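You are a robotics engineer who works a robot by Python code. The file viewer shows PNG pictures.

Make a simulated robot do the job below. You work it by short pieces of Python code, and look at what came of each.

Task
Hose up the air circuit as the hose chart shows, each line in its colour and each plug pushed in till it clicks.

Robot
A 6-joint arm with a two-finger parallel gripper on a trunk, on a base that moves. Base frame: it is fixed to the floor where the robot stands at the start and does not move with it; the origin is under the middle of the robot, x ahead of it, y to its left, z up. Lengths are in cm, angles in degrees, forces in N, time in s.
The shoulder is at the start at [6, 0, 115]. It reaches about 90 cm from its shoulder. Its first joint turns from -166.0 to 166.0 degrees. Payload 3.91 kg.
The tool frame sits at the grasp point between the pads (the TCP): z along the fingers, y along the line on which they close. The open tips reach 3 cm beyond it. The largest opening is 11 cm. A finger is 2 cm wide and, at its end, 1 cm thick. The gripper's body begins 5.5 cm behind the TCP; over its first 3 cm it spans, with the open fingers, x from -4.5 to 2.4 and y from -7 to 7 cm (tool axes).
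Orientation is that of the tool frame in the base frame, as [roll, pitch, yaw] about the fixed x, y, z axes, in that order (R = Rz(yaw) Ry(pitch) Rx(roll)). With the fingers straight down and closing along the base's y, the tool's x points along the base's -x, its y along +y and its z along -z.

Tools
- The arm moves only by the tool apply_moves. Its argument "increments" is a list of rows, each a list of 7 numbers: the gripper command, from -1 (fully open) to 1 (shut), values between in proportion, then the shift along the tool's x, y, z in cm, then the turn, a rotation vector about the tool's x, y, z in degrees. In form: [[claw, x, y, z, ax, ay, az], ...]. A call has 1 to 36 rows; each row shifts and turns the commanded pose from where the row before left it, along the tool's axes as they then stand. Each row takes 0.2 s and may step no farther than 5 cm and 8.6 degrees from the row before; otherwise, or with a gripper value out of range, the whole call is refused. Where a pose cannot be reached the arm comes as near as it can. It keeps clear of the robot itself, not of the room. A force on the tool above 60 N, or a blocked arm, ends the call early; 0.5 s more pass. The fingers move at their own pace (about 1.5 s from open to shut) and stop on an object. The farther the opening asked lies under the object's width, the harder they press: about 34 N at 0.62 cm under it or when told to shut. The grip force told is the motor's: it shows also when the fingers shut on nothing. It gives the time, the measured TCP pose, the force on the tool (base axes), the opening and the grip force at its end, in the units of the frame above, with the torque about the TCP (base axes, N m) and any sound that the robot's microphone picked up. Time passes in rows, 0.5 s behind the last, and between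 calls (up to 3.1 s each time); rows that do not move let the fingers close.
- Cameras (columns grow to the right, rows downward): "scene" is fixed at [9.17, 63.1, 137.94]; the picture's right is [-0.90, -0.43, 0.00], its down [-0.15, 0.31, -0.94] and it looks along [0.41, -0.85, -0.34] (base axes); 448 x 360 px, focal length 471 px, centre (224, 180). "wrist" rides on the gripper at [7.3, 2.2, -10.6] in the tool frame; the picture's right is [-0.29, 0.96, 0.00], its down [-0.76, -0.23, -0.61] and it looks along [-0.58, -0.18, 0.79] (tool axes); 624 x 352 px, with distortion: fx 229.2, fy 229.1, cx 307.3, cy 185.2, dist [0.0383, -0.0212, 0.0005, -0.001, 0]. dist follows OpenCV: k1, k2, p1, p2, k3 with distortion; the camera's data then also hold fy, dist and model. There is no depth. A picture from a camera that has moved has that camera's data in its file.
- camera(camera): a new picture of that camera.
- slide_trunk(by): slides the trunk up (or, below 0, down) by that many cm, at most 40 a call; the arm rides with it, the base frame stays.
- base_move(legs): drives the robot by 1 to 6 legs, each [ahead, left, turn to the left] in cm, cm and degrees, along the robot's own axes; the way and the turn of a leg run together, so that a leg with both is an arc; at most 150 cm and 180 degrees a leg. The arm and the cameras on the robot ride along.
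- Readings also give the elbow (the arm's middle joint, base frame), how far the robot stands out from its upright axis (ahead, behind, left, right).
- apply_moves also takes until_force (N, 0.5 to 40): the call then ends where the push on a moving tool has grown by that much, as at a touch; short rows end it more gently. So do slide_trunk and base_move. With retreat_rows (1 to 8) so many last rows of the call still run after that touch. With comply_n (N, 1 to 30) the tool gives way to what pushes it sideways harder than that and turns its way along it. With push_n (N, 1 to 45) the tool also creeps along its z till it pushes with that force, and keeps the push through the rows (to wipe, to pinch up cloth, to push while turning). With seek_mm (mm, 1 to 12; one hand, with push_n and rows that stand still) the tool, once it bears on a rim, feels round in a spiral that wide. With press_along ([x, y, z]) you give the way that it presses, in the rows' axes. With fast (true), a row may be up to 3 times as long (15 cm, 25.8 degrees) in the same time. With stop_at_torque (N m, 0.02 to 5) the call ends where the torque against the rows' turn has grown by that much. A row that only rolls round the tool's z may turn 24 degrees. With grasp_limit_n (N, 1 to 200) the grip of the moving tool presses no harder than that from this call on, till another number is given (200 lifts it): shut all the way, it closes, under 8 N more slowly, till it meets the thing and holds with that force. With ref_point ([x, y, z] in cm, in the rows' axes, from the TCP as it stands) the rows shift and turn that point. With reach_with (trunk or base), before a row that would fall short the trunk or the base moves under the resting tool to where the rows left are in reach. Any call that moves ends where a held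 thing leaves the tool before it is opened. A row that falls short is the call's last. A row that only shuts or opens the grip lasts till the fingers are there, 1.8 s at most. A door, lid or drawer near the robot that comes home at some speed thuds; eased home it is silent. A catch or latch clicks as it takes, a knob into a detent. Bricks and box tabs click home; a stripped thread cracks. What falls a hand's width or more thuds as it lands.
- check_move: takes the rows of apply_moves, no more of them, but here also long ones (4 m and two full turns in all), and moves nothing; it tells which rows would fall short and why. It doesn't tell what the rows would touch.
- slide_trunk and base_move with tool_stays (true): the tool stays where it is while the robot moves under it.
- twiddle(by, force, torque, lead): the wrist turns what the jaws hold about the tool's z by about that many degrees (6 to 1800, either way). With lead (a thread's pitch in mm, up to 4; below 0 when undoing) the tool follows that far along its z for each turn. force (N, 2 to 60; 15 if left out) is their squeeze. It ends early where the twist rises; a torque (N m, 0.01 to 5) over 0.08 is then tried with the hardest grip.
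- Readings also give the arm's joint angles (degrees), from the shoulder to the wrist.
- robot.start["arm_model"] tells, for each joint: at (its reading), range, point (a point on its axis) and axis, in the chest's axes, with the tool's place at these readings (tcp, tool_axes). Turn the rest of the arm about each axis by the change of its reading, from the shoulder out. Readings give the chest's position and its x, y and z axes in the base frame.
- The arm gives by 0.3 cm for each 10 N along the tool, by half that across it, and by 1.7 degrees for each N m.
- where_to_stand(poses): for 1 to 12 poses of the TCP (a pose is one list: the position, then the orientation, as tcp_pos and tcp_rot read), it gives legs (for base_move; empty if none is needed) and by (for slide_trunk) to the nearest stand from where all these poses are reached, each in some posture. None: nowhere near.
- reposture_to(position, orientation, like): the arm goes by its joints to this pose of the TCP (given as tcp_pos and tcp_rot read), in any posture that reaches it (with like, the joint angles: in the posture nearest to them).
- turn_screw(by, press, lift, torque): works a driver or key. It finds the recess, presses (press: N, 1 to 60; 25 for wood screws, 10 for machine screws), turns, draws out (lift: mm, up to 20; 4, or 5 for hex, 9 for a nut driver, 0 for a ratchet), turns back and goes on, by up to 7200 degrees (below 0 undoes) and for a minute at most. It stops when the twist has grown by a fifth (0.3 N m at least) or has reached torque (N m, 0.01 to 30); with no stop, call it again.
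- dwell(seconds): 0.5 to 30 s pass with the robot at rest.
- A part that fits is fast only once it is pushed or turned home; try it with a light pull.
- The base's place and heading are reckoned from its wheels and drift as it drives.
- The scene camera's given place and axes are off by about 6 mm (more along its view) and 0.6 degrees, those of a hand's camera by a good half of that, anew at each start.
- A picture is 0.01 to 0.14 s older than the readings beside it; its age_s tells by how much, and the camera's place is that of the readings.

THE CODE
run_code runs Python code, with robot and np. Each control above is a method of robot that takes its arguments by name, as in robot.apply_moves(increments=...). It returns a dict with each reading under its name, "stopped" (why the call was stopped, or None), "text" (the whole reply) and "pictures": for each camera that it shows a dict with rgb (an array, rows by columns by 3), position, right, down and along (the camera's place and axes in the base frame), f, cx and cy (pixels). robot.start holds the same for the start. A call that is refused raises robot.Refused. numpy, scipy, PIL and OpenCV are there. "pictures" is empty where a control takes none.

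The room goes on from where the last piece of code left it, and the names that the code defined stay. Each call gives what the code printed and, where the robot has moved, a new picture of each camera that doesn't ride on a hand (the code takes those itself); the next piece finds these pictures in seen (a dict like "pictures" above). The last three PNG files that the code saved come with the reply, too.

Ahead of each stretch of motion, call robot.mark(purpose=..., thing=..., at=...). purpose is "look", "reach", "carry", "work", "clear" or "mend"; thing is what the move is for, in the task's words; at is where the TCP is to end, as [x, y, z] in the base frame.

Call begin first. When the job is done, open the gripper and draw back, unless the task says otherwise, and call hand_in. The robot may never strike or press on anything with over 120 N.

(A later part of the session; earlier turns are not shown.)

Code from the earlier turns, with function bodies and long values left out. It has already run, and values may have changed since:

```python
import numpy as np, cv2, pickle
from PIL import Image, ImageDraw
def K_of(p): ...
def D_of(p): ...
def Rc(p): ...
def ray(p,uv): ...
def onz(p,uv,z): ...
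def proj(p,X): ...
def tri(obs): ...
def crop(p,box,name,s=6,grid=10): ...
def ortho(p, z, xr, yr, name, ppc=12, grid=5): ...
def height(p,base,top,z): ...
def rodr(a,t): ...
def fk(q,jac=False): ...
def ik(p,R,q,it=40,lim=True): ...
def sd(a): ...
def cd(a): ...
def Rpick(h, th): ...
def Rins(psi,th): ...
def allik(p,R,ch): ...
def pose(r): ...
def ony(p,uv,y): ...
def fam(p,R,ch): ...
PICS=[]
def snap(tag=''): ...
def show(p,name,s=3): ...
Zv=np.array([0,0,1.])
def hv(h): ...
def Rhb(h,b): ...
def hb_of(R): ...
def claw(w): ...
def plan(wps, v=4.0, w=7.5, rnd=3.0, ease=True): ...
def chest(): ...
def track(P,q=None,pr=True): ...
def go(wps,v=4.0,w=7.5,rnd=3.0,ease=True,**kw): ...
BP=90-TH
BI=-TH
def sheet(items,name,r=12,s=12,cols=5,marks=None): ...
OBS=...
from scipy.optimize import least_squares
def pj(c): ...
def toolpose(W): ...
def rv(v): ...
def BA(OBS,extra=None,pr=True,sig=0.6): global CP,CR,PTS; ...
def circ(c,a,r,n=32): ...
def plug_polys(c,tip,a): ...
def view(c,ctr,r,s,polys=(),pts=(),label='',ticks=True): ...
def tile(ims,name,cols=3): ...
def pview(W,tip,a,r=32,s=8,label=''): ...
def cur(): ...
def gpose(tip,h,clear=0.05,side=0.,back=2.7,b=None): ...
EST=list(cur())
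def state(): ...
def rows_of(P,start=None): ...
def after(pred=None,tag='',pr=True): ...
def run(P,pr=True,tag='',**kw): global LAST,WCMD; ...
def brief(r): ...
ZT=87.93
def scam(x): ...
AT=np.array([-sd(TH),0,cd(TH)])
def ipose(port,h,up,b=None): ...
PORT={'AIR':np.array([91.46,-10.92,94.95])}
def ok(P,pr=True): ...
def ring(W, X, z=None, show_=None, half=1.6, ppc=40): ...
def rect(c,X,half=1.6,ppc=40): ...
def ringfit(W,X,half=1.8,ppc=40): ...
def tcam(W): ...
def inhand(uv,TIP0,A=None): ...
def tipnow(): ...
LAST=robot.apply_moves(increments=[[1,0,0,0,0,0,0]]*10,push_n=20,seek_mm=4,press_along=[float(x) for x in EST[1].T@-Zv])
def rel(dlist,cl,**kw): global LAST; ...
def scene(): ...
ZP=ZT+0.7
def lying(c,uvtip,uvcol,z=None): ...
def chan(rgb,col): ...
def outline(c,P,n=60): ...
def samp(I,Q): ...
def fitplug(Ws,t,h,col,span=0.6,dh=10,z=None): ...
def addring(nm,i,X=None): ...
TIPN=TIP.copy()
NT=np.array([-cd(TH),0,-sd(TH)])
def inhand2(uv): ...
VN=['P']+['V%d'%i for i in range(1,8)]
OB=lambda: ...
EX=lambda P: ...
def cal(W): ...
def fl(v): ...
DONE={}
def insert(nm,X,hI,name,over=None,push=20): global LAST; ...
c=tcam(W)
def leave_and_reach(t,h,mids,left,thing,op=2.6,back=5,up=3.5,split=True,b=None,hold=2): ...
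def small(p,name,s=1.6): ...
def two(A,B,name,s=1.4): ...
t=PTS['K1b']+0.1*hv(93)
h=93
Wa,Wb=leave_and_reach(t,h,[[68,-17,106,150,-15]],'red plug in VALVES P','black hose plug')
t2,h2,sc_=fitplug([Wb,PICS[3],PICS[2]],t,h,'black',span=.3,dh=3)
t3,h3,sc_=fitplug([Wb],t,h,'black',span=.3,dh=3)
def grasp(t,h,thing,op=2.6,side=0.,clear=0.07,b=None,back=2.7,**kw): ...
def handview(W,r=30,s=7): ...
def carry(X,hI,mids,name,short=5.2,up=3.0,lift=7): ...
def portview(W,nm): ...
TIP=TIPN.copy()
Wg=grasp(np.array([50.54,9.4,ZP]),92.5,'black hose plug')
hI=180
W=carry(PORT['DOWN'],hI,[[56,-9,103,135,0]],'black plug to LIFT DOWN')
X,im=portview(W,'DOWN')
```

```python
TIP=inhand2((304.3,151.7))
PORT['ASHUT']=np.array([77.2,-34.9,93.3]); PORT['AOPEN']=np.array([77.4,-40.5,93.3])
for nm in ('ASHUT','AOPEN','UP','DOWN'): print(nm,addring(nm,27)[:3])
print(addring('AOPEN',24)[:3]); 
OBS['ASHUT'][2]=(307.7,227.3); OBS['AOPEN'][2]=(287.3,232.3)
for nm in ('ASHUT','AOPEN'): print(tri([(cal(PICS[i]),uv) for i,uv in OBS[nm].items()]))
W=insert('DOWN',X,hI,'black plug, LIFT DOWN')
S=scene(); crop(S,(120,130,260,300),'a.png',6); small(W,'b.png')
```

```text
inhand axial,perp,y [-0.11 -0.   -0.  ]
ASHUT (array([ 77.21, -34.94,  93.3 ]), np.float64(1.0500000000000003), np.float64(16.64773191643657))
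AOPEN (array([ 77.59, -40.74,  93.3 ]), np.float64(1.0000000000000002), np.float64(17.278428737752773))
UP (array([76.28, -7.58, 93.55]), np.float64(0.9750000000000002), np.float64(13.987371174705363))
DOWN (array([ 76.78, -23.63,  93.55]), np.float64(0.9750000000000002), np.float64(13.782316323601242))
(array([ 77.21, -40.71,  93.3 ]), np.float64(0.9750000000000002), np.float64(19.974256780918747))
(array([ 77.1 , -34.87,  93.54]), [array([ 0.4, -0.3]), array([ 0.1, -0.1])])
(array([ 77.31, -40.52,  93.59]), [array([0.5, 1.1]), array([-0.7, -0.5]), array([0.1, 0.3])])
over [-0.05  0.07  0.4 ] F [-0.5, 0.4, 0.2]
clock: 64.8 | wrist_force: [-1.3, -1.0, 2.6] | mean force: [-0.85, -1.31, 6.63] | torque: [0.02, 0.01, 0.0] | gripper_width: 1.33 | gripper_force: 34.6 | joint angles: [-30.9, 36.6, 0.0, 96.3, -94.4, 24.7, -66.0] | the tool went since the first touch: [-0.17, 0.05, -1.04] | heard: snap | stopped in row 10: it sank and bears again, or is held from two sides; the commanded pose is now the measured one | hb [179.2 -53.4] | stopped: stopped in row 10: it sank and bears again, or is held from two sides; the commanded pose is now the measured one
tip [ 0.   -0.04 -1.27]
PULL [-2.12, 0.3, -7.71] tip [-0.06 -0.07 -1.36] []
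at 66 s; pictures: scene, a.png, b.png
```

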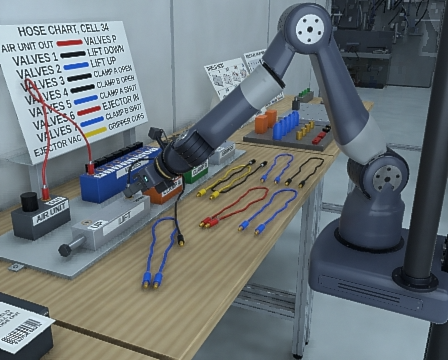

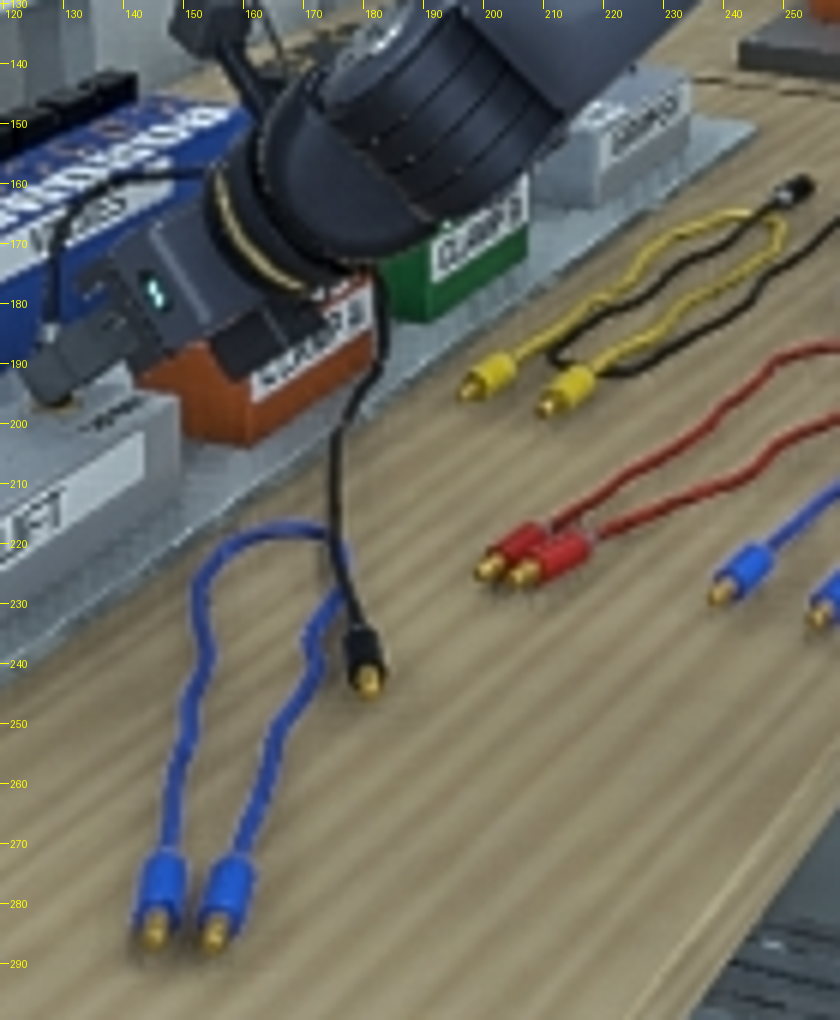

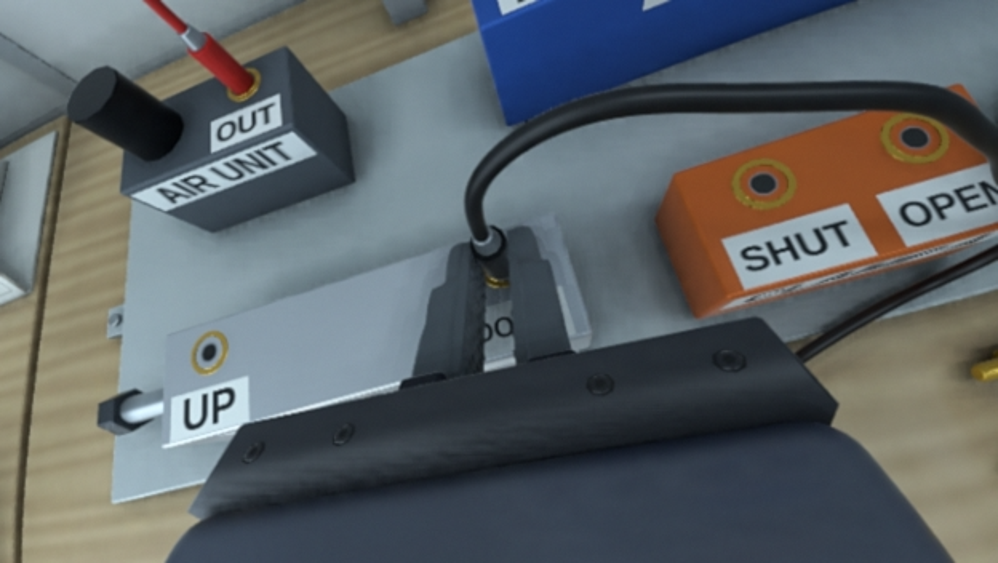

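```python
t,h,L=lying(S,(180.8,243.3),(179.2,233.3)); print(t,h,L)
t,h,sc_=fitplug([S],t,h,'black',span=.6,dh=5); print(t,h,sc_)
Wa,Wb=leave_and_reach(t,h,[[63,-22,103,150,-10]],'black plug in LIFT DOWN','other plug of black hose',up=4.5)
t3,h3,sc_=fitplug([Wb],t,h,'black',span=.9,dh=8); print(t3,h3,sc_)
S=scene()
two(Wa,Wb,'a.png'); tile([pview(S,t3,hv(h3),r=30,s=7),pview(Wb,t3,hv(h3),r=30,s=7)],'c.png')
```

```text
[ 57.65 -15.79  88.63] 124.76699272033366 4.9545951077962975
[ 58.04 -16.51  88.61] 128.09433043045937 0.44541794629527476
rows 19 err 0.01 min [ -36.   27.   76.  -94.   24. -128.] max [-15.  44. 100.  37.  79. -66.] step [ 2.  5.  3. 18.  6. 14.] end [ -15.   44.   78.   37.   79. -128.]
clock: 70.5 | wrist_force: [0.4, 0.4, 0.4] | torque: [-0.02, -0.01, 0.01] | gripper_width: 2.54 | gripper_force: 0.0 | joint angles: [-15.3, 43.3, 0.0, 77.9, 36.7, 79.2, -127.8] | hb [128.2  39.7] | stopped: None
   pic 32 est [ 61.88 -21.36  95.58] tcp [ 61.99 -21.48  95.73] cam [ 61.88 -21.31  95.75] pred [ 61.82 -21.33  95.42]
[ 56.88 -15.47  88.61] 125.78222912615772 0.4233603940359472
at 70 s; pictures: scene, a.png, c.png
```

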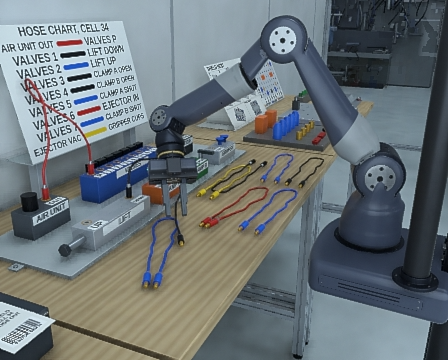

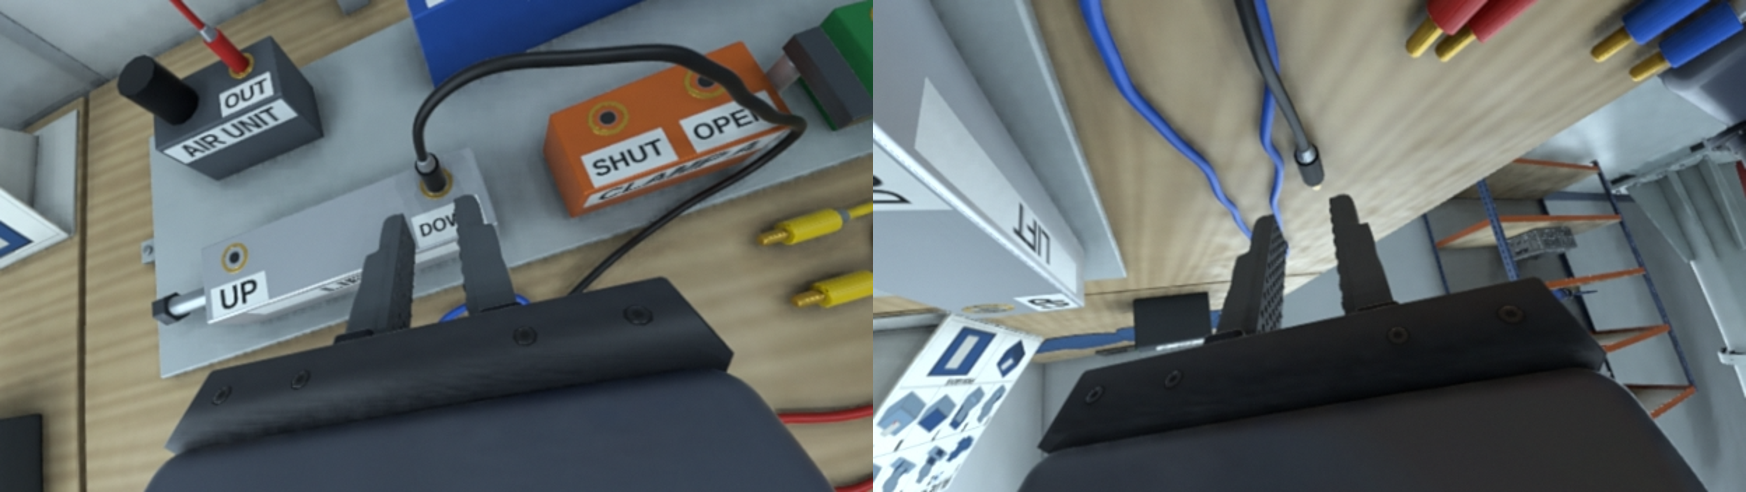

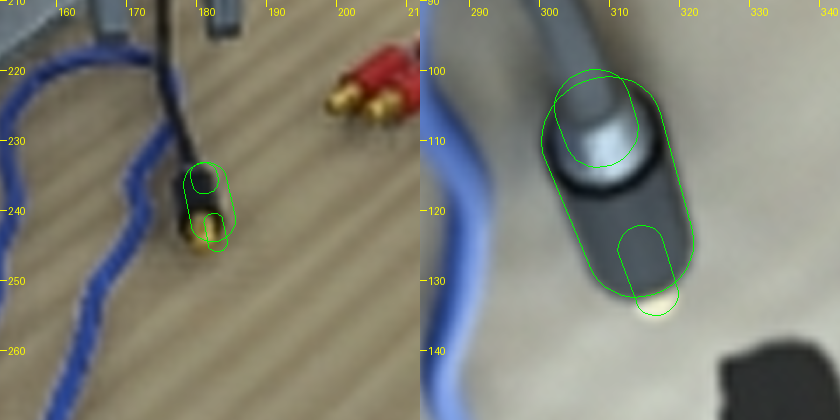

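```python
def local(W,t,h,name=None,z=None,ax=(-9,2),lat=4.5,ppc=50):
    # rectified view in the plug's frame: up = along the plug, right = to the right of it (tool -y)
    c=cal(W); z=ZT+0.4 if z is None else z; a=hv(h); r=hv(h-90)
    A,B=np.meshgrid(np.arange(ax[1],ax[0],-1/ppc),np.arange(-lat,lat,1/ppc),indexing='ij')
    P=np.array([t[0],t[1],z])+A[...,None]*a+B[...,None]*r; uv=proj(c,P.reshape(-1,3)).reshape(*A.shape,2).astype(np.float32)
    im=Image.fromarray(cv2.remap(c['rgb'],uv[...,0],uv[...,1],cv2.INTER_CUBIC)); d=ImageDraw.Draw(im)
    for i in range(ax[0],ax[1]+1):
        d.text((2,(ax[1]-i)*ppc-5),str(i),fill=(255,255,0))
        for j in range(-int(lat),int(lat)+1): x,y=(j+lat)*ppc,(ax[1]-i)*ppc; d.ellipse([x-1,y-1,x+1,y+1],fill=(255,0,255))
    for j in range(-int(lat),int(lat)+1): d.text(((j+lat)*ppc-3,2),str(j),fill=(255,255,0))
    if name: im.save(name)
    return im
local(Wb,t3,h3,'a.png',z=ZT+0.3)
```

```text
at 70 s; pictures: a.png
```

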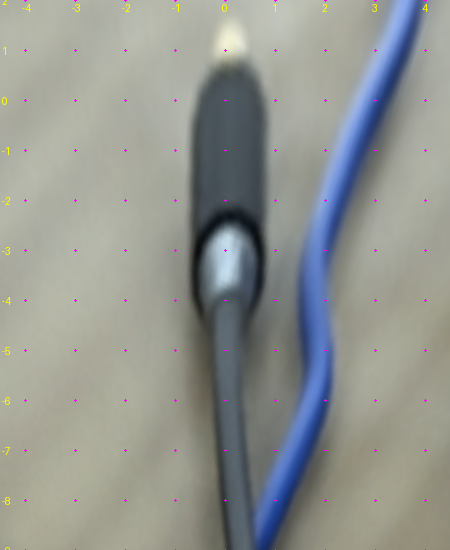

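```python
def grasp_nudge(t,h,thing,side,hi,op=2.6,s0=0.2,b=None,back=2.7):
    b=BP if b is None else b; sg=np.sign(side); s0=s0*sg
    robot.mark(purpose='reach',thing=thing,at=fl(gpose(t,h,side=side,b=b)))
    seq=[(hi+2.2,s0,.7),(hi+1.0,s0,.1),(hi+.3,s0,0),(hi+.03,s0+.1*sg,0),(hi,(s0+side)/2,0),(hi-.03,side,0),(hi*.6,side,0),(.22,side,0),(.07,side,0),(.07,side,0),(.07,side,0)]
    P=np.array([[*gpose(t,h,clear=cl,side=s_,back=back+bk,b=b),h,b,op] for cl,s_,bk in seq]); P[-1,5]=0
    W=run(P,tag='grip'); print('lowest corner z',EST[0][2]-3*cd(b)-sd(b))
    if not 1.15<LAST['gripper_width']<1.5: raise Exception('bad grip')
    return W
TIP=TIPN.copy()
Wg=grasp_nudge(t3,h3,'other plug of black hose',1.05,0.7)
hI=172; s0=state()
P=plan([[*(s0[:3]+[0,-1,7]),s0[3]+4,s0[4]-6,0],[64,-29,106,155,-15,0],[71,-31,107,167,-38,0]])
ok(P); robot.mark(purpose='carry',thing='black plug to VALVES 1',at=fl(ipose(PORT['V1'],hI,0)))
W=run(P); S=scene()
small(W,'a.png'); tile([handview(Wg),handview(W)],'b.png'); crop(S,(60,40,260,240),'c.png',4,0)
```

```text
clock: 73.0 | wrist_force: [-0.2, 0.0, 0.4] | mean force: [0.0, -0.22, -0.13] | torque: [0.0, 0.03, 0.02] | gripper_width: 1.33 | gripper_force: 34.2 | joint angles: [-17.9, 44.6, 0.0, 85.9, 40.1, 70.0, -130.3] | hb [126.1  39.7] | stopped: None
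   pic 33 est [ 58.78 -19.81  91.  ] tcp [ 58.8  -19.74  91.01] cam [ 58.83 -19.84  91.1 ] pred [ 58.74 -19.84  90.94]
lowest corner z 88.05704261673903
rows 14 err 0.00 min [ -26.   21.   80.  -33.   42. -130.] max [ -18.   45.   90.   40.   77. -122.] step [1. 5. 2. 7. 7. 3.] end [ -24.   21.   90.  -33.   42. -124.]
clock: 76.2 | wrist_force: [0.1, -1.0, -0.6] | torque: [0.04, 0.05, 0.0] | gripper_width: 1.33 | gripper_force: 33.9 | joint angles: [-24.5, 20.9, 0.0, 90.2, -33.5, 41.6, -123.1] | hb [166.7 -38.1] | stopped: None
   pic 34 est [ 70.94 -30.92 106.98] tcp [ 70.9  -30.8  106.97] cam [ 70.87 -30.86 106.97] pred [ 71. -31. 107.]
at 76 s; pictures: scene, a.png, b.png, c.png
```

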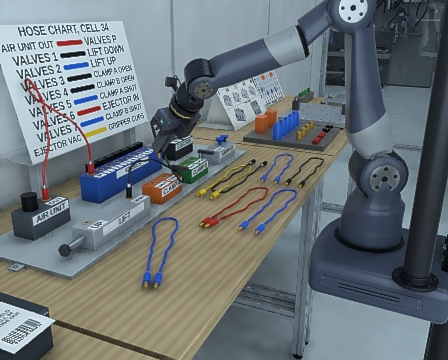

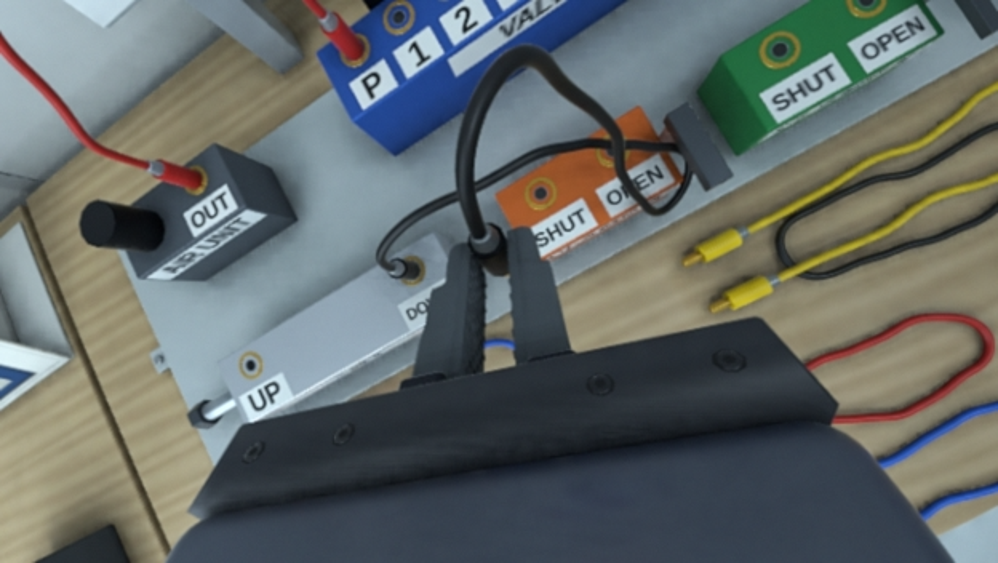

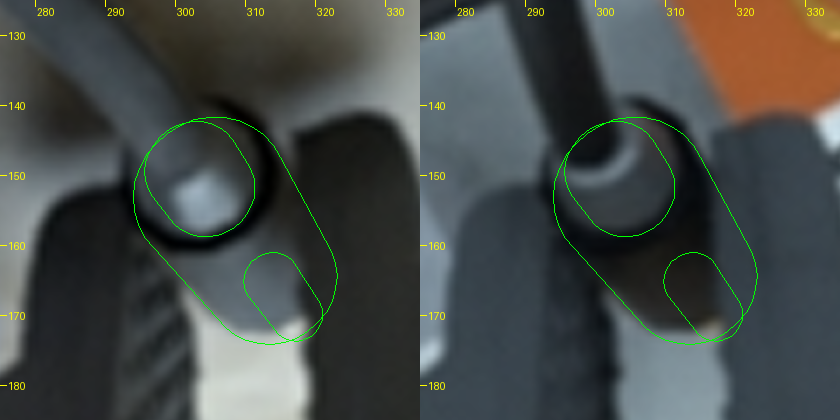

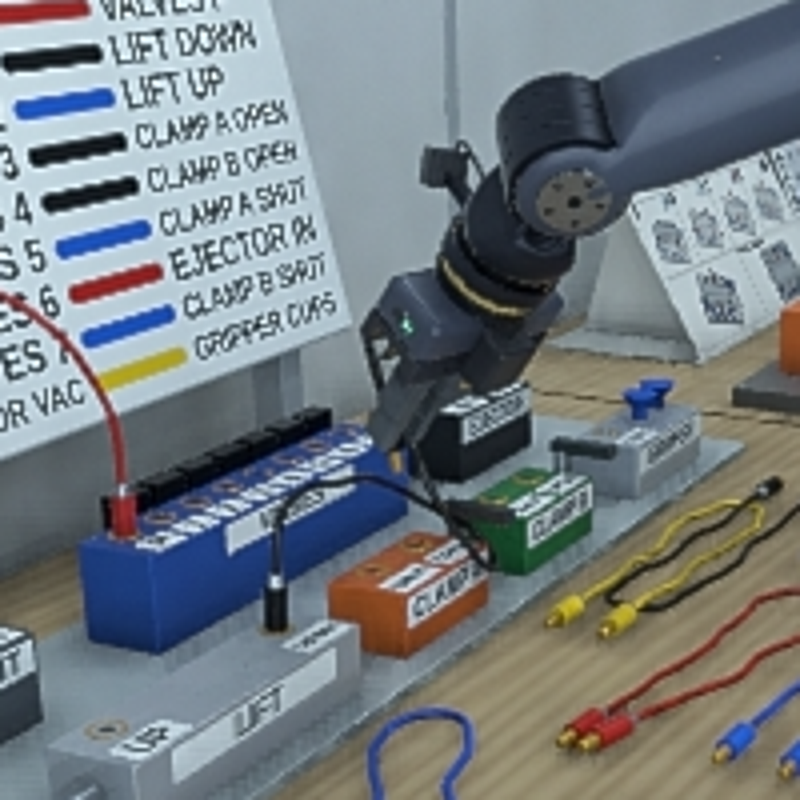

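```python
def inhand3(uv,vf):
    global AH
    c=tcam(PICS[-1])
    def mod(x):
        A=cd(x[3])*AT+sd(x[3])*NT; mid=TIPN-3.3*AT+x[0]*AT+x[1]*NT+[0,x[2],0]; return mid+3.3*A,A
    def f(x):
        T,A=mod(x); return np.r_[(proj(c,T-4.25*A)-uv)/.4,(proj(c,circ(T-1.45*A,A,.7,64))[:,1].max()+0.3-vf)/.4,x/[.35,.07,.025,2.5]]
    x=least_squares(f,np.zeros(4)).x; print('inhand axial,perp,y,tilt',x); T,AH=mod(x); return T
print(inhand3((304.7,152.5),174.5),inhand3((303,151),172.3))
TIP=inhand3((303,149.5),172.3); print(TIP)
H=ipose(PORT['V1'],hI,3.0)+5.2*hv(hI)
P=plan([[77,-31,111,171,-48,0],[*(H+[0,0,4]),hI,BI,0],[*H,hI,BI,0]]); ok(P)
W=run(P); S=scene(); X,im=portview(W,'V1')
small(W,'a.png'); tile([handview(W),im],'b.png'); crop(S,(60,40,260,240),'c.png',4,0)
```

```text
inhand axial,perp,y,tilt [-0.02  0.01 -0.   -0.15]
inhand axial,perp,y,tilt [-0.38  0.   -0.01 -2.19]
[-2.13 -0.01  4.71] [-1.76 -0.02  4.57]
inhand axial,perp,y,tilt [-0.42 -0.04 -0.   -0.42]
[-1.77 -0.01  4.5 ]
rows 6 err 0.00 min [ -24.   21.   74.  -49.   27. -125.] max [ -19.   39.   90.  -34.   42. -117.] step [1. 5. 4. 4. 3. 4.] end [ -19.   39.   75.  -49.   27. -117.]
clock: 77.8 | wrist_force: [0.1, 0.0, 0.6] | torque: [0.0, -0.03, 0.0] | gripper_width: 1.33 | gripper_force: 33.8 | joint angles: [-19.0, 39.1, 0.0, 74.9, -48.0, 26.6, -118.1] | hb [172.2 -50.2] | stopped: None
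   pic 35 est [ 84.84 -30.86 103.59] tcp [ 84.79 -30.84 103.57] cam [ 84.88 -30.87 103.61] pred [ 84.55 -30.73 103.25]
V1 ring [ 92.   -31.77  95.99] vs [ 91.99 -31.76  95.99] r0 0.975 score 5.5
at 78 s; pictures: scene, a.png, b.png, c.png
```

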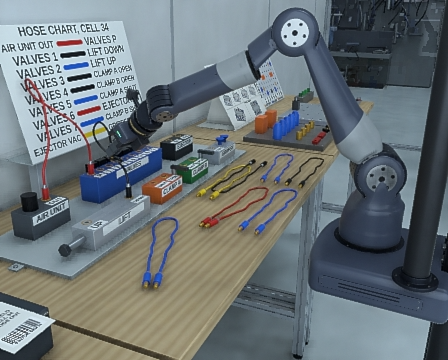

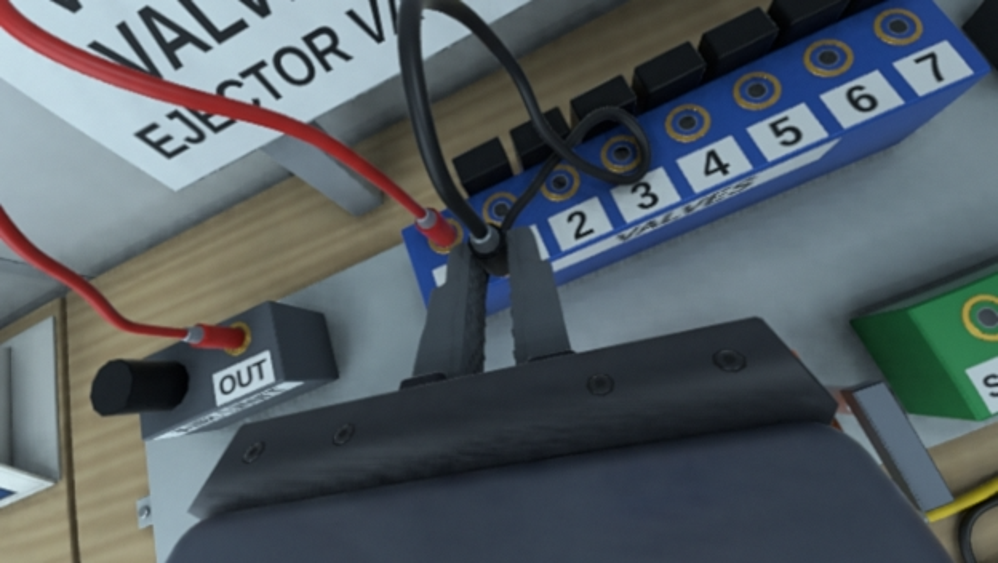

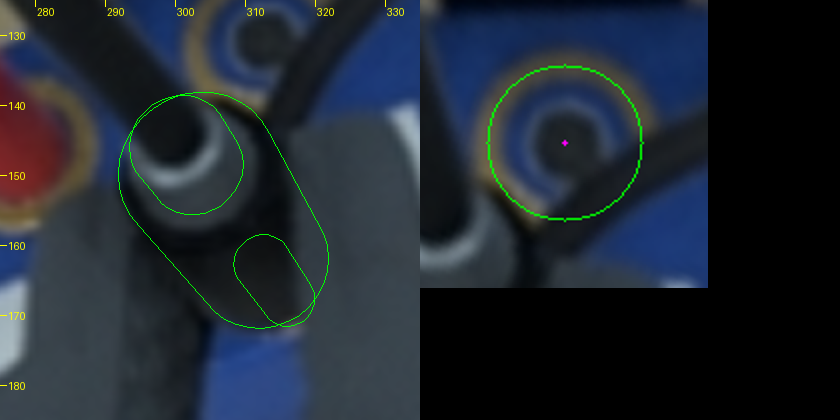

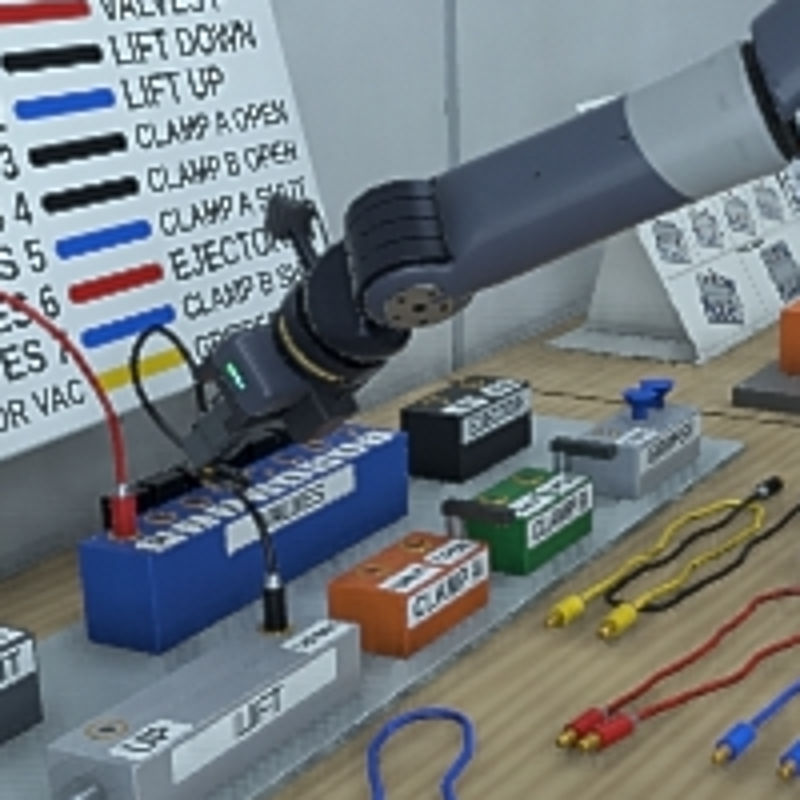

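```python
tp=tipnow(); print(tp)
c=cal(W)
eps=[]
for uv in [(318,137),(330,120),(347,100)]:
    o,d=ray(c,uv); Ps=np.array([o+d*(z-o[2])/d[2] for z in (96.3,98,100,102)]); print(uv,Ps.tolist().__repr__()[:0],Ps.round(1).tolist()); eps+=list(proj(S,Ps))
tile([view(S,(112,160),32,12,pts=eps+[proj(S,tp)]),view(c,(335,110),64,6)],'a.png')
```

```text
[ 87.15 -31.16  99.35]
(318, 137)  [[91.0, -32.1, 96.3], [90.2, -32.1, 98.0], [89.2, -32.2, 100.0], [88.2, -32.2, 102.0]]
(330, 120)  [[92.1, -33.7, 96.3], [91.2, -33.6, 98.0], [90.1, -33.5, 100.0], [89.1, -33.4, 102.0]]
(347, 100)  [[93.3, -35.9, 96.3], [92.3, -35.6, 98.0], [91.1, -35.3, 100.0], [89.9, -34.9, 102.0]]
at 78 s; pictures: a.png
```

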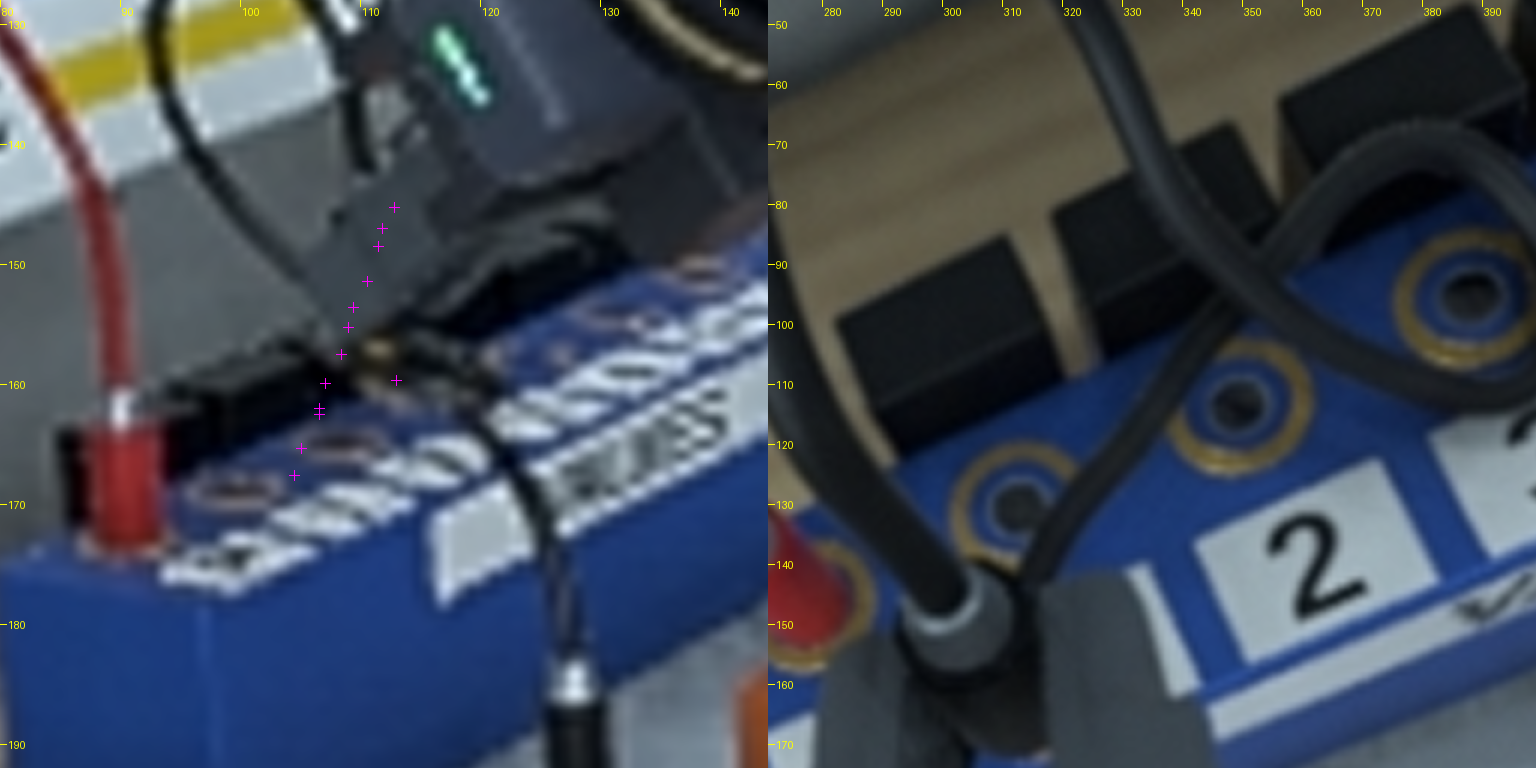

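```python
robot.mark(purpose='carry',thing='black plug to VALVES 1',at=fl(ipose(X,hI,0.45)))
W=go([[*(ipose(X,hI,5.0)+3.8*hv(hI)),hI,BI,0],[*(ipose(X,hI,4.6)-0.3*hv(hI)),hI,BI,0],[*ipose(X,hI,1.2),hI,BI,0]],v=2.2,rnd=0.6)
S=scene(); c=cal(W); tp=tipnow(); print(tp-X)
tile([view(S,(106,160),32,10,pts=[proj(S,tp)]),view(c,(335,140),80,4)],'a.png')
```

```text
clock: 79.4 | wrist_force: [-0.2, 0.5, 0.2] | torque: [0.0, 0.03, -0.04] | gripper_width: 1.33 | gripper_force: 33.7 | joint angles: [-16.9, 46.9, 0.0, 65.2, -43.3, 27.3, -124.1] | hb [171.7 -49.8] | stopped: None
   pic 36 est [ 89.59 -31.47 101.41] tcp [ 89.39 -31.4  101.34] cam [ 89.54 -31.54 101.4 ] pred [ 89.71 -31.46 101.45]
[-0.13 -0.02  1.16]
at 79 s; pictures: scene, a.png
```

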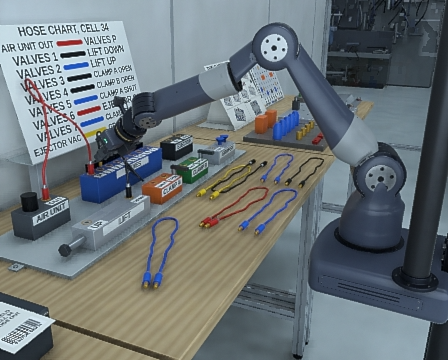

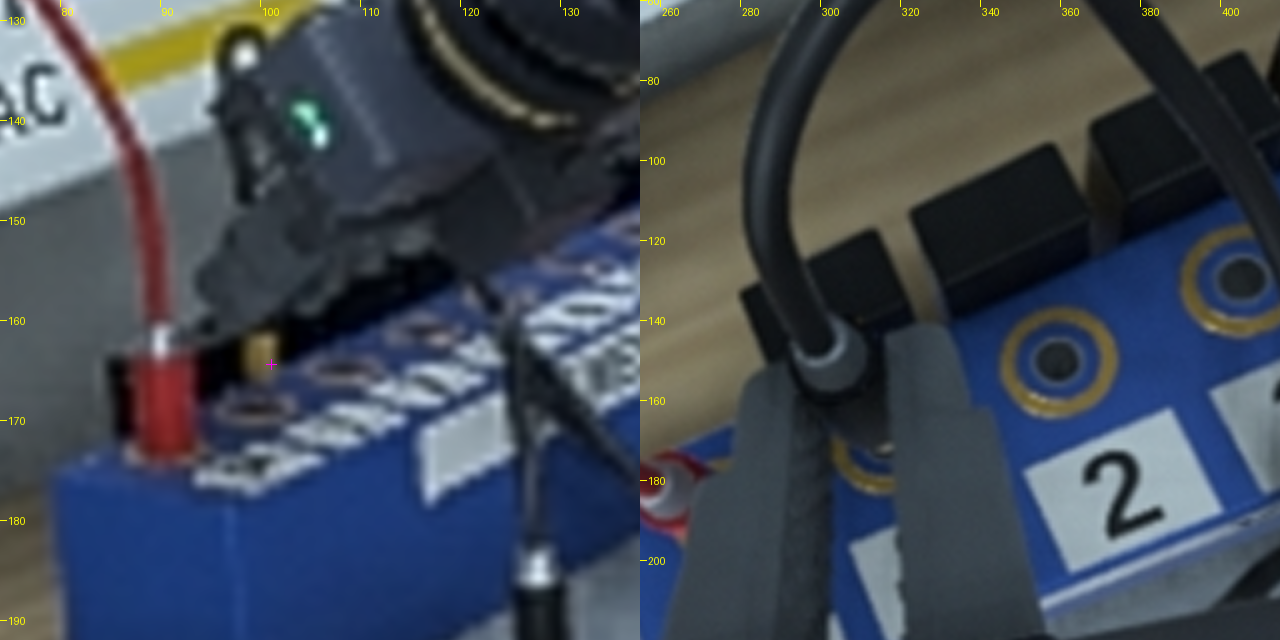

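```python
Q,im=portview(W,'V2'); X=Q+PORT['V1']-PORT['V2']; print(X)
def insert(nm,X,hI,name,over=None,push=20,pull=0.36):
    global LAST
    robot.mark(purpose='carry',thing=name,at=fl(ipose(X,hI,0.45)))
    t=tipnow(); wps=[[*ipose(X,hI,0.45),hI,BI,0]]
    if np.hypot(*(t-X)[:2])>1: wps=[[*ipose(X,hI,over or min(2.2,t[2]-X[2])),hI,BI,0]]+wps
    go(wps,v=2.2,rnd=0.6,pr=False); print('over',tipnow()-X,'F',LAST['wrist_force'])
    return press(nm,X,hI,name,push,pull)
def press(nm,X,hI,name,push=20,pull=0.36):
    global LAST
    robot.mark(purpose='work',thing='push in '+name,at=fl(ipose(X,hI,-1.3)))
    c0=LAST['clock']
    LAST=robot.apply_moves(increments=[[1,0,0,0,0,0,0]]*10,push_n=push,seek_mm=4,press_along=fl(EST[1].T@-Zv))
    txt=LAST['text']; W=after(None,'pushed '+nm,pr=False)
    print('%.1f s'%(LAST['clock']-c0),[l for l in txt.split('\n') if l.startswith(('heard','the tool went','stopped','wrist_force','gripper_width'))],np.round(hb_of(EST[1]),1),'tip',tipnow()-X)
    if 'snap' in txt or 'click' in txt:
        robot.mark(purpose='work',thing='light pull on '+name,at=fl(EST[0]+[0,0,.1]))
        u=pull+(0.07 if X[0]>85 else 0)
        LAST=robot.apply_moves(increments=[[1]+fl(EST[1].T@Zv*u/2)+[0,0,0]]*2+[[1,0,0,0,0,0,0]]*2)
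        W=after(None,'pulled '+nm,pr=False); print('PULL',LAST.get('mean force'),'tip',tipnow()-X,[l for l in LAST['text'].split('\n') if 'heard' in l]); DONE[nm]=X
    return W
W=insert('V1',X,hI,'black plug, VALVES 1')
S=scene(); small(W,'a.png'); crop(S,(60,100,260,300),'c.png',4,0)
```

```text
V2 ring [ 92.26 -35.5   95.99] vs [ 92.09 -35.59  95.99] r0 1.000 score 18.2
[ 92.15 -31.67  95.99]
over [-0.1   0.02  0.39] F [-0.8, 0.1, 0.4]
3.8 s ['wrist_force: [-2.3, -0.2, 2.2]', 'gripper_width: 1.33', 'the tool went since the first touch: [-0.15, 0.02, -1.05]', 'heard: snap', 'stopped in row 10: it sank and bears again, or is held from two sides; the commanded pose is now the measured one'] [171.6 -53.3] tip [-0.07 -0.1  -1.3 ]
PULL [-0.72, 0.29, -6.13] tip [-0.12 -0.18 -1.27] []
at 85 s; pictures: scene, a.png, c.png
```

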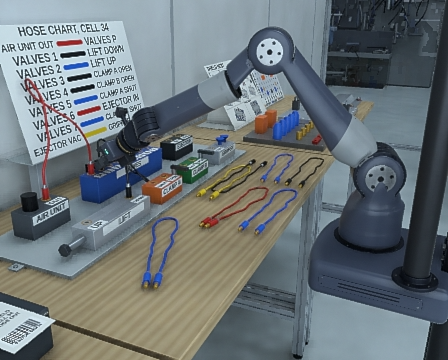

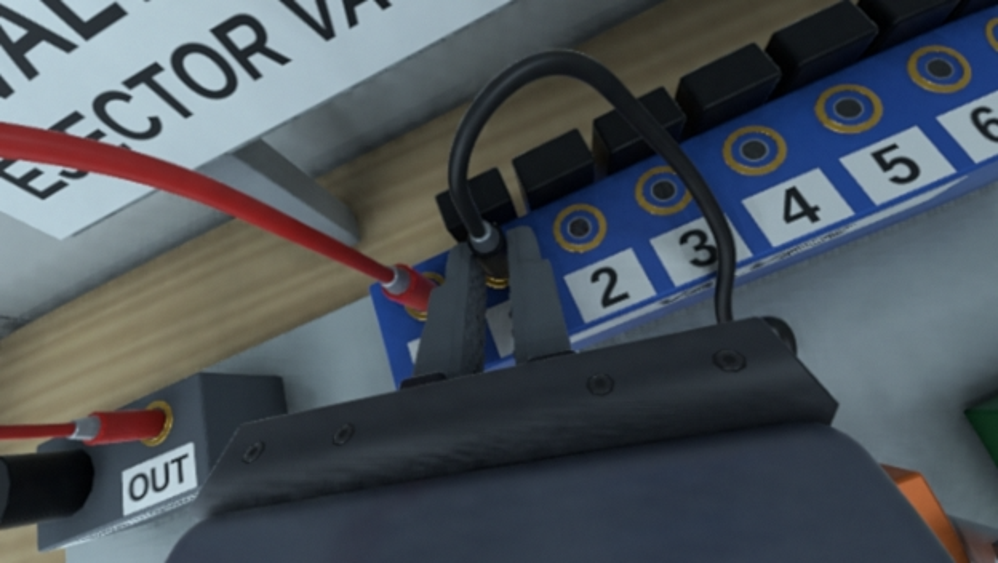

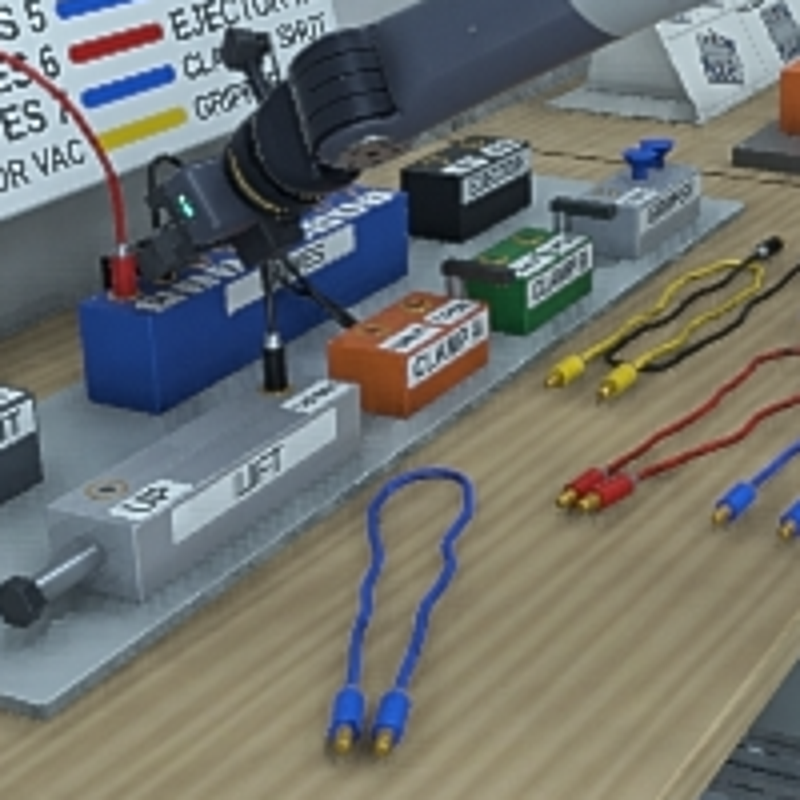

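```python
t,h,sc_=fitplug([PICS[3],PICS[8],PICS[17]],PTS['B1b'],116,'blue',span=.2,dh=3); print(t,h,sc_)
tb,hb=t,h
Wa,Wb=leave_and_reach(t-2.3*hv(h),h,[[71,-26,108,155,-20]],'black plug in VALVES 1','blue hose plug',op=1.35,up=3.5)
t3,h3,sc_=fitplug([Wb],tb,hb,'blue',span=.2,dh=3); print(t3,h3,sc_)
S=scene()
two(Wa,Wb,'a.png'); tile([local(Wb,t3,h3,z=ZP),pview(Wb,t3,hv(h3),r=39,s=7)],'b.png'); crop(S,(60,100,260,300),'c.png',4,0)
```

```text
[54.78  1.68 88.63] 119.16349564219036 1.7271006089520227
rows 19 err 0.02 min [ -33.   31.   65.  -59.   23. -125.] max [ -17.   49.   75.   45.   79. -106.] step [ 2.  5.  4. 12.  9.  8.] end [ -33.   46.   75.   45.   65. -110.]
clock: 89.4 | wrist_force: [-0.1, 0.2, 0.5] | torque: [-0.02, 0.0, 0.01] | gripper_width: 1.39 | gripper_force: 0.1 | joint angles: [-32.8, 46.6, 0.0, 74.8, 44.7, 64.3, -109.8] | hb [119.2  39.4] | stopped: None
   pic 41 est [58.94 -5.59 94.35] tcp [59.07 -5.56 94.25] cam [58.91 -5.43 94.31] pred [58.89 -5.68 94.42]
[54.6   1.9  88.63] 119.44892660522123 0.4920579301187044
at 89 s; pictures: scene, a.png, b.png, c.png
```

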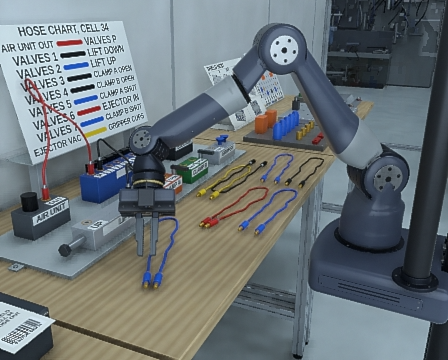

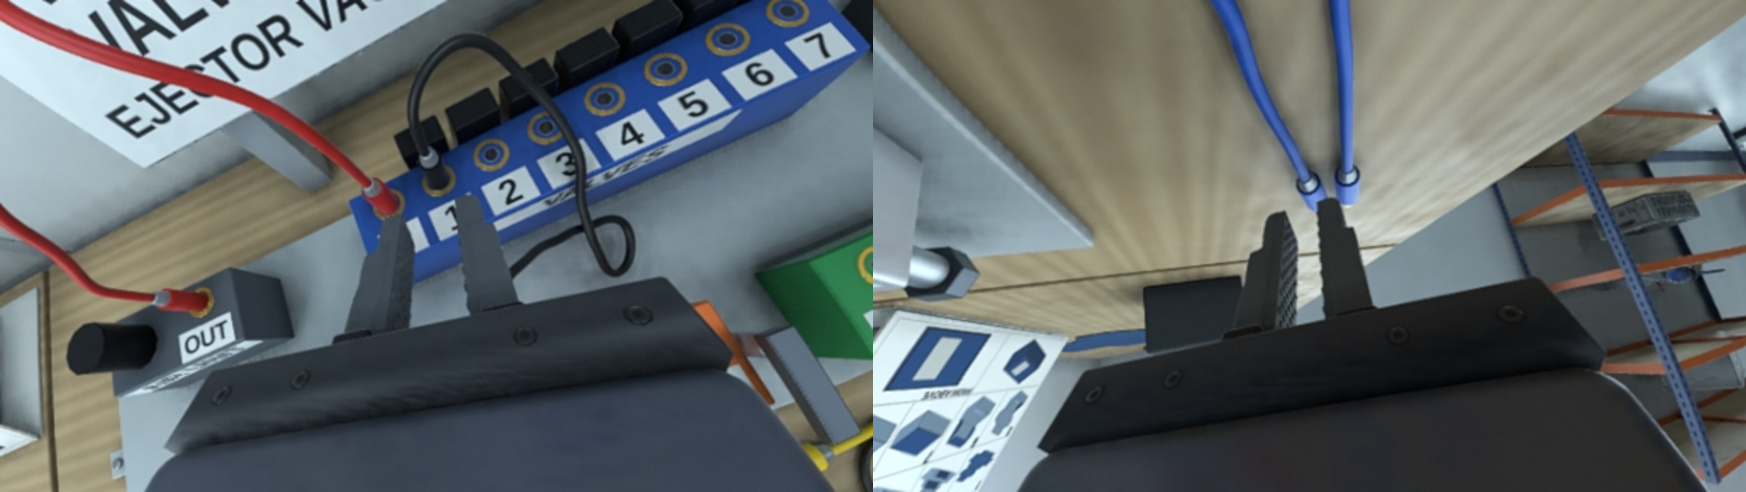

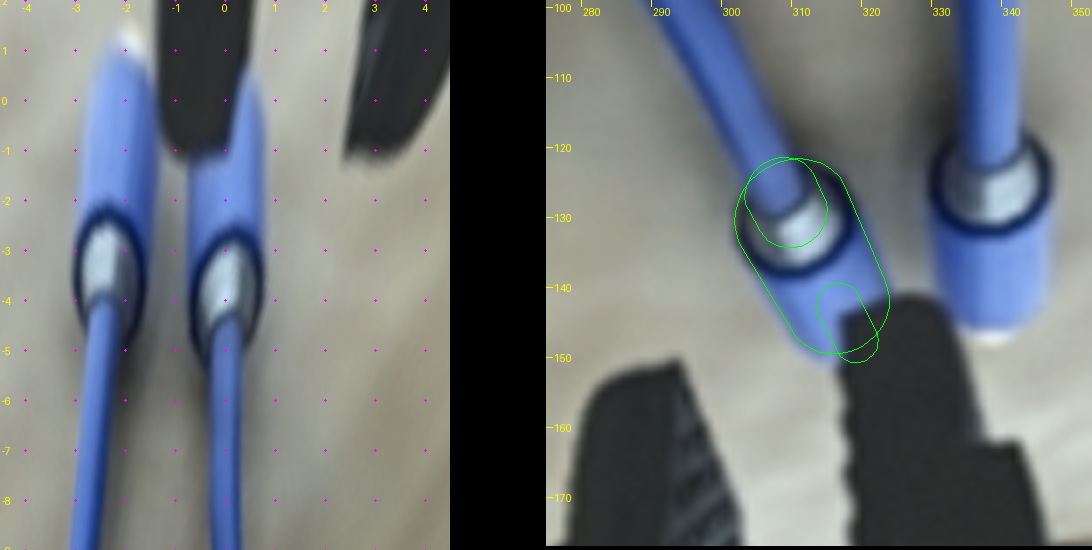

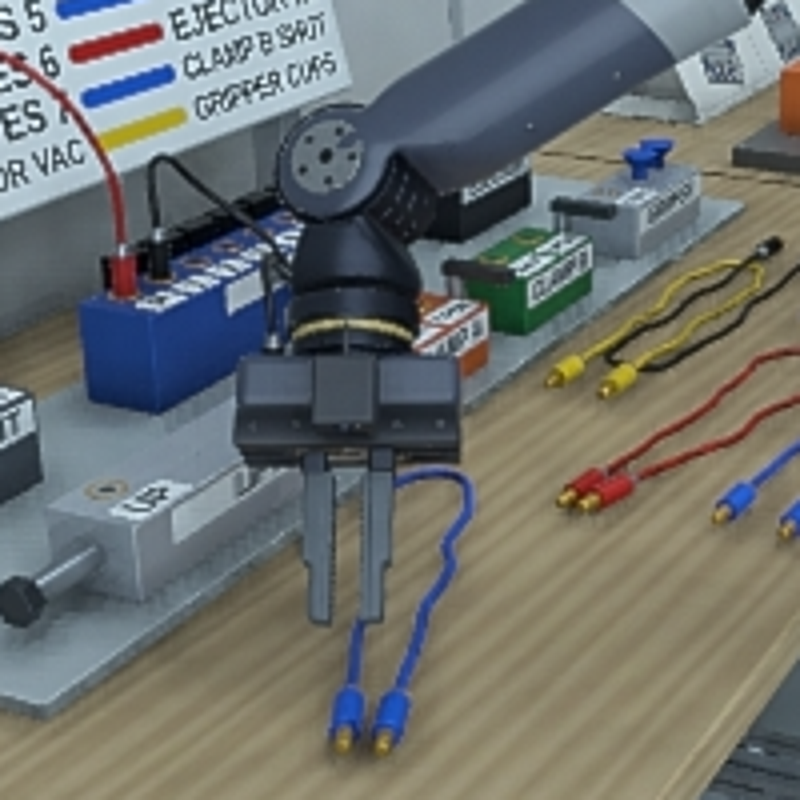

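```python
h=119.3; t=np.array([54.75,1.65,ZP])
robot.mark(purpose='reach',thing='blue hose plug (spread its neighbour aside)',at=fl(gpose(t,h)))
seq=[(2.3,5.7,1.35),(1.2,5.2,1.35),(.5,5.15,1.35),(.2,5.15,1.35),(.15,5.15,1.35),(.15,5.15,3.5),(.15,5.15,5.0),(.15,5.15,6.0),(.15,5.15,6.0)]
P=np.array([[*gpose(t,h,clear=cl,side=0.2,back=bk),h,BP,op] for cl,bk,op in seq])
W=run(P,tag='spread')
tile([local(W,t,h,z=ZP,lat=6.5,ax=(-9,2),ppc=40),view(cal(W),(320,150),73,3)],'b.png')
```

```text
clock: 91.8 | wrist_force: [0.2, 0.1, -0.4] | mean force: [0.11, 0.08, -0.09] | torque: [0.0, 0.03, 0.0] | gripper_width: 5.96 | gripper_force: 0.0 | joint angles: [-34.2, 49.3, 0.0, 76.3, 47.0, 60.9, -112.4] | hb [119.1  39.8] | stopped: None
   pic 42 est [58.03 -4.59 91.09] tcp [58.05 -4.62 91.11] cam [57.98 -4.49 91.23] pred [58.04 -4.62 91.02]
at 92 s; pictures: scene, b.png
```

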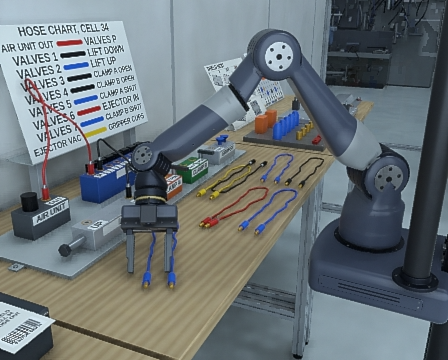

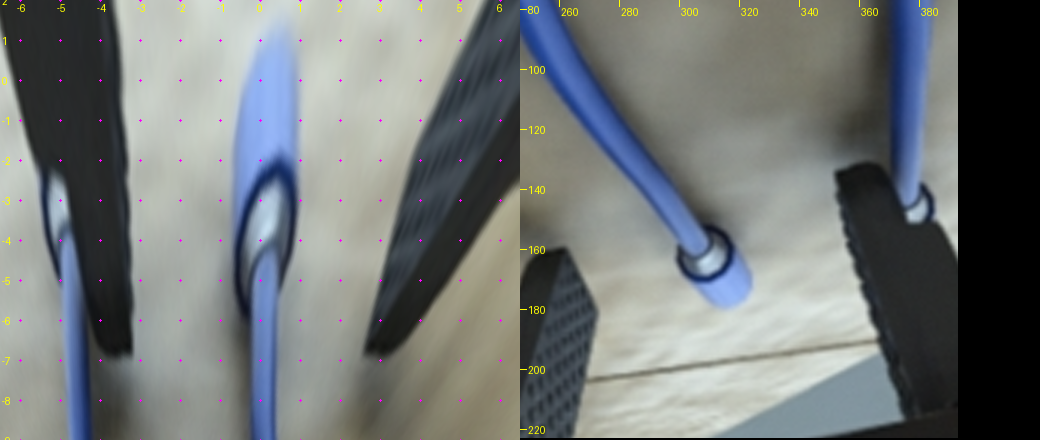

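```python
TIP=TIPN.copy()
seq=[(.15,5.15,3.6),(.15,5.1,2.6),(.15,4.3,2.6),(.12,3.2,2.6),(.07,2.7,2.6),(.07,2.7,2.6),(.07,2.7,0)]
P=np.array([[*gpose(t,h,clear=cl,side=0.,back=bk),h,BP,op] for cl,bk,op in seq])
Wg=run(P,tag='grip'); assert 1.15<LAST['gripper_width']<1.5
hI=183
W=carry(PORT['UP'],hI,[[61,-6,102,150,-8]],'blue plug to LIFT UP')
X,im=portview(W,'UP'); small(W,'a.png'); tile([handview(Wg),handview(W),im],'b.png')
```

```text
clock: 94.2 | wrist_force: [-0.2, 0.7, -0.3] | mean force: [-0.04, 0.17, 0.2] | torque: [-0.01, -0.01, 0.0] | gripper_width: 1.34 | gripper_force: 33.6 | joint angles: [-36.7, 50.1, 0.0, 75.3, 47.9, 60.1, -111.0] | hb [119.6  40.2] | stopped: None
   pic 43 est [56.95 -2.38 90.96] tcp [56.88 -2.4  91.03] cam [56.9  -2.35 90.94] pred [57.02 -2.39 90.94]
rows 17 err 0.00 min [ -51.   37.   60.  -62.   38. -111.] max [-37.  50.  83.  48.  78. -91.] step [ 2.  3.  4. 10.  6.  5.] end [-49.  37.  83. -62.  38. -91.]
clock: 98.3 | wrist_force: [0.0, 0.0, -0.9] | torque: [0.02, 0.02, -0.02] | gripper_width: 1.34 | gripper_force: 34.1 | joint angles: [-49.3, 37.2, 0.0, 82.7, -62.4, 38.2, -90.7] | hb [183. -50.] | stopped: None
   pic 44 est [ 68.71  -8.06 101.23] tcp [ 68.62  -7.99 101.16] cam [ 68.74  -8.09 101.29] pred [ 68.73  -8.09 101.23]
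UP ring [76.28 -7.63 93.55] vs [76.17 -7.69 93.55] r0 0.975 score 15.4
at 98 s; pictures: scene, a.png, b.png
```

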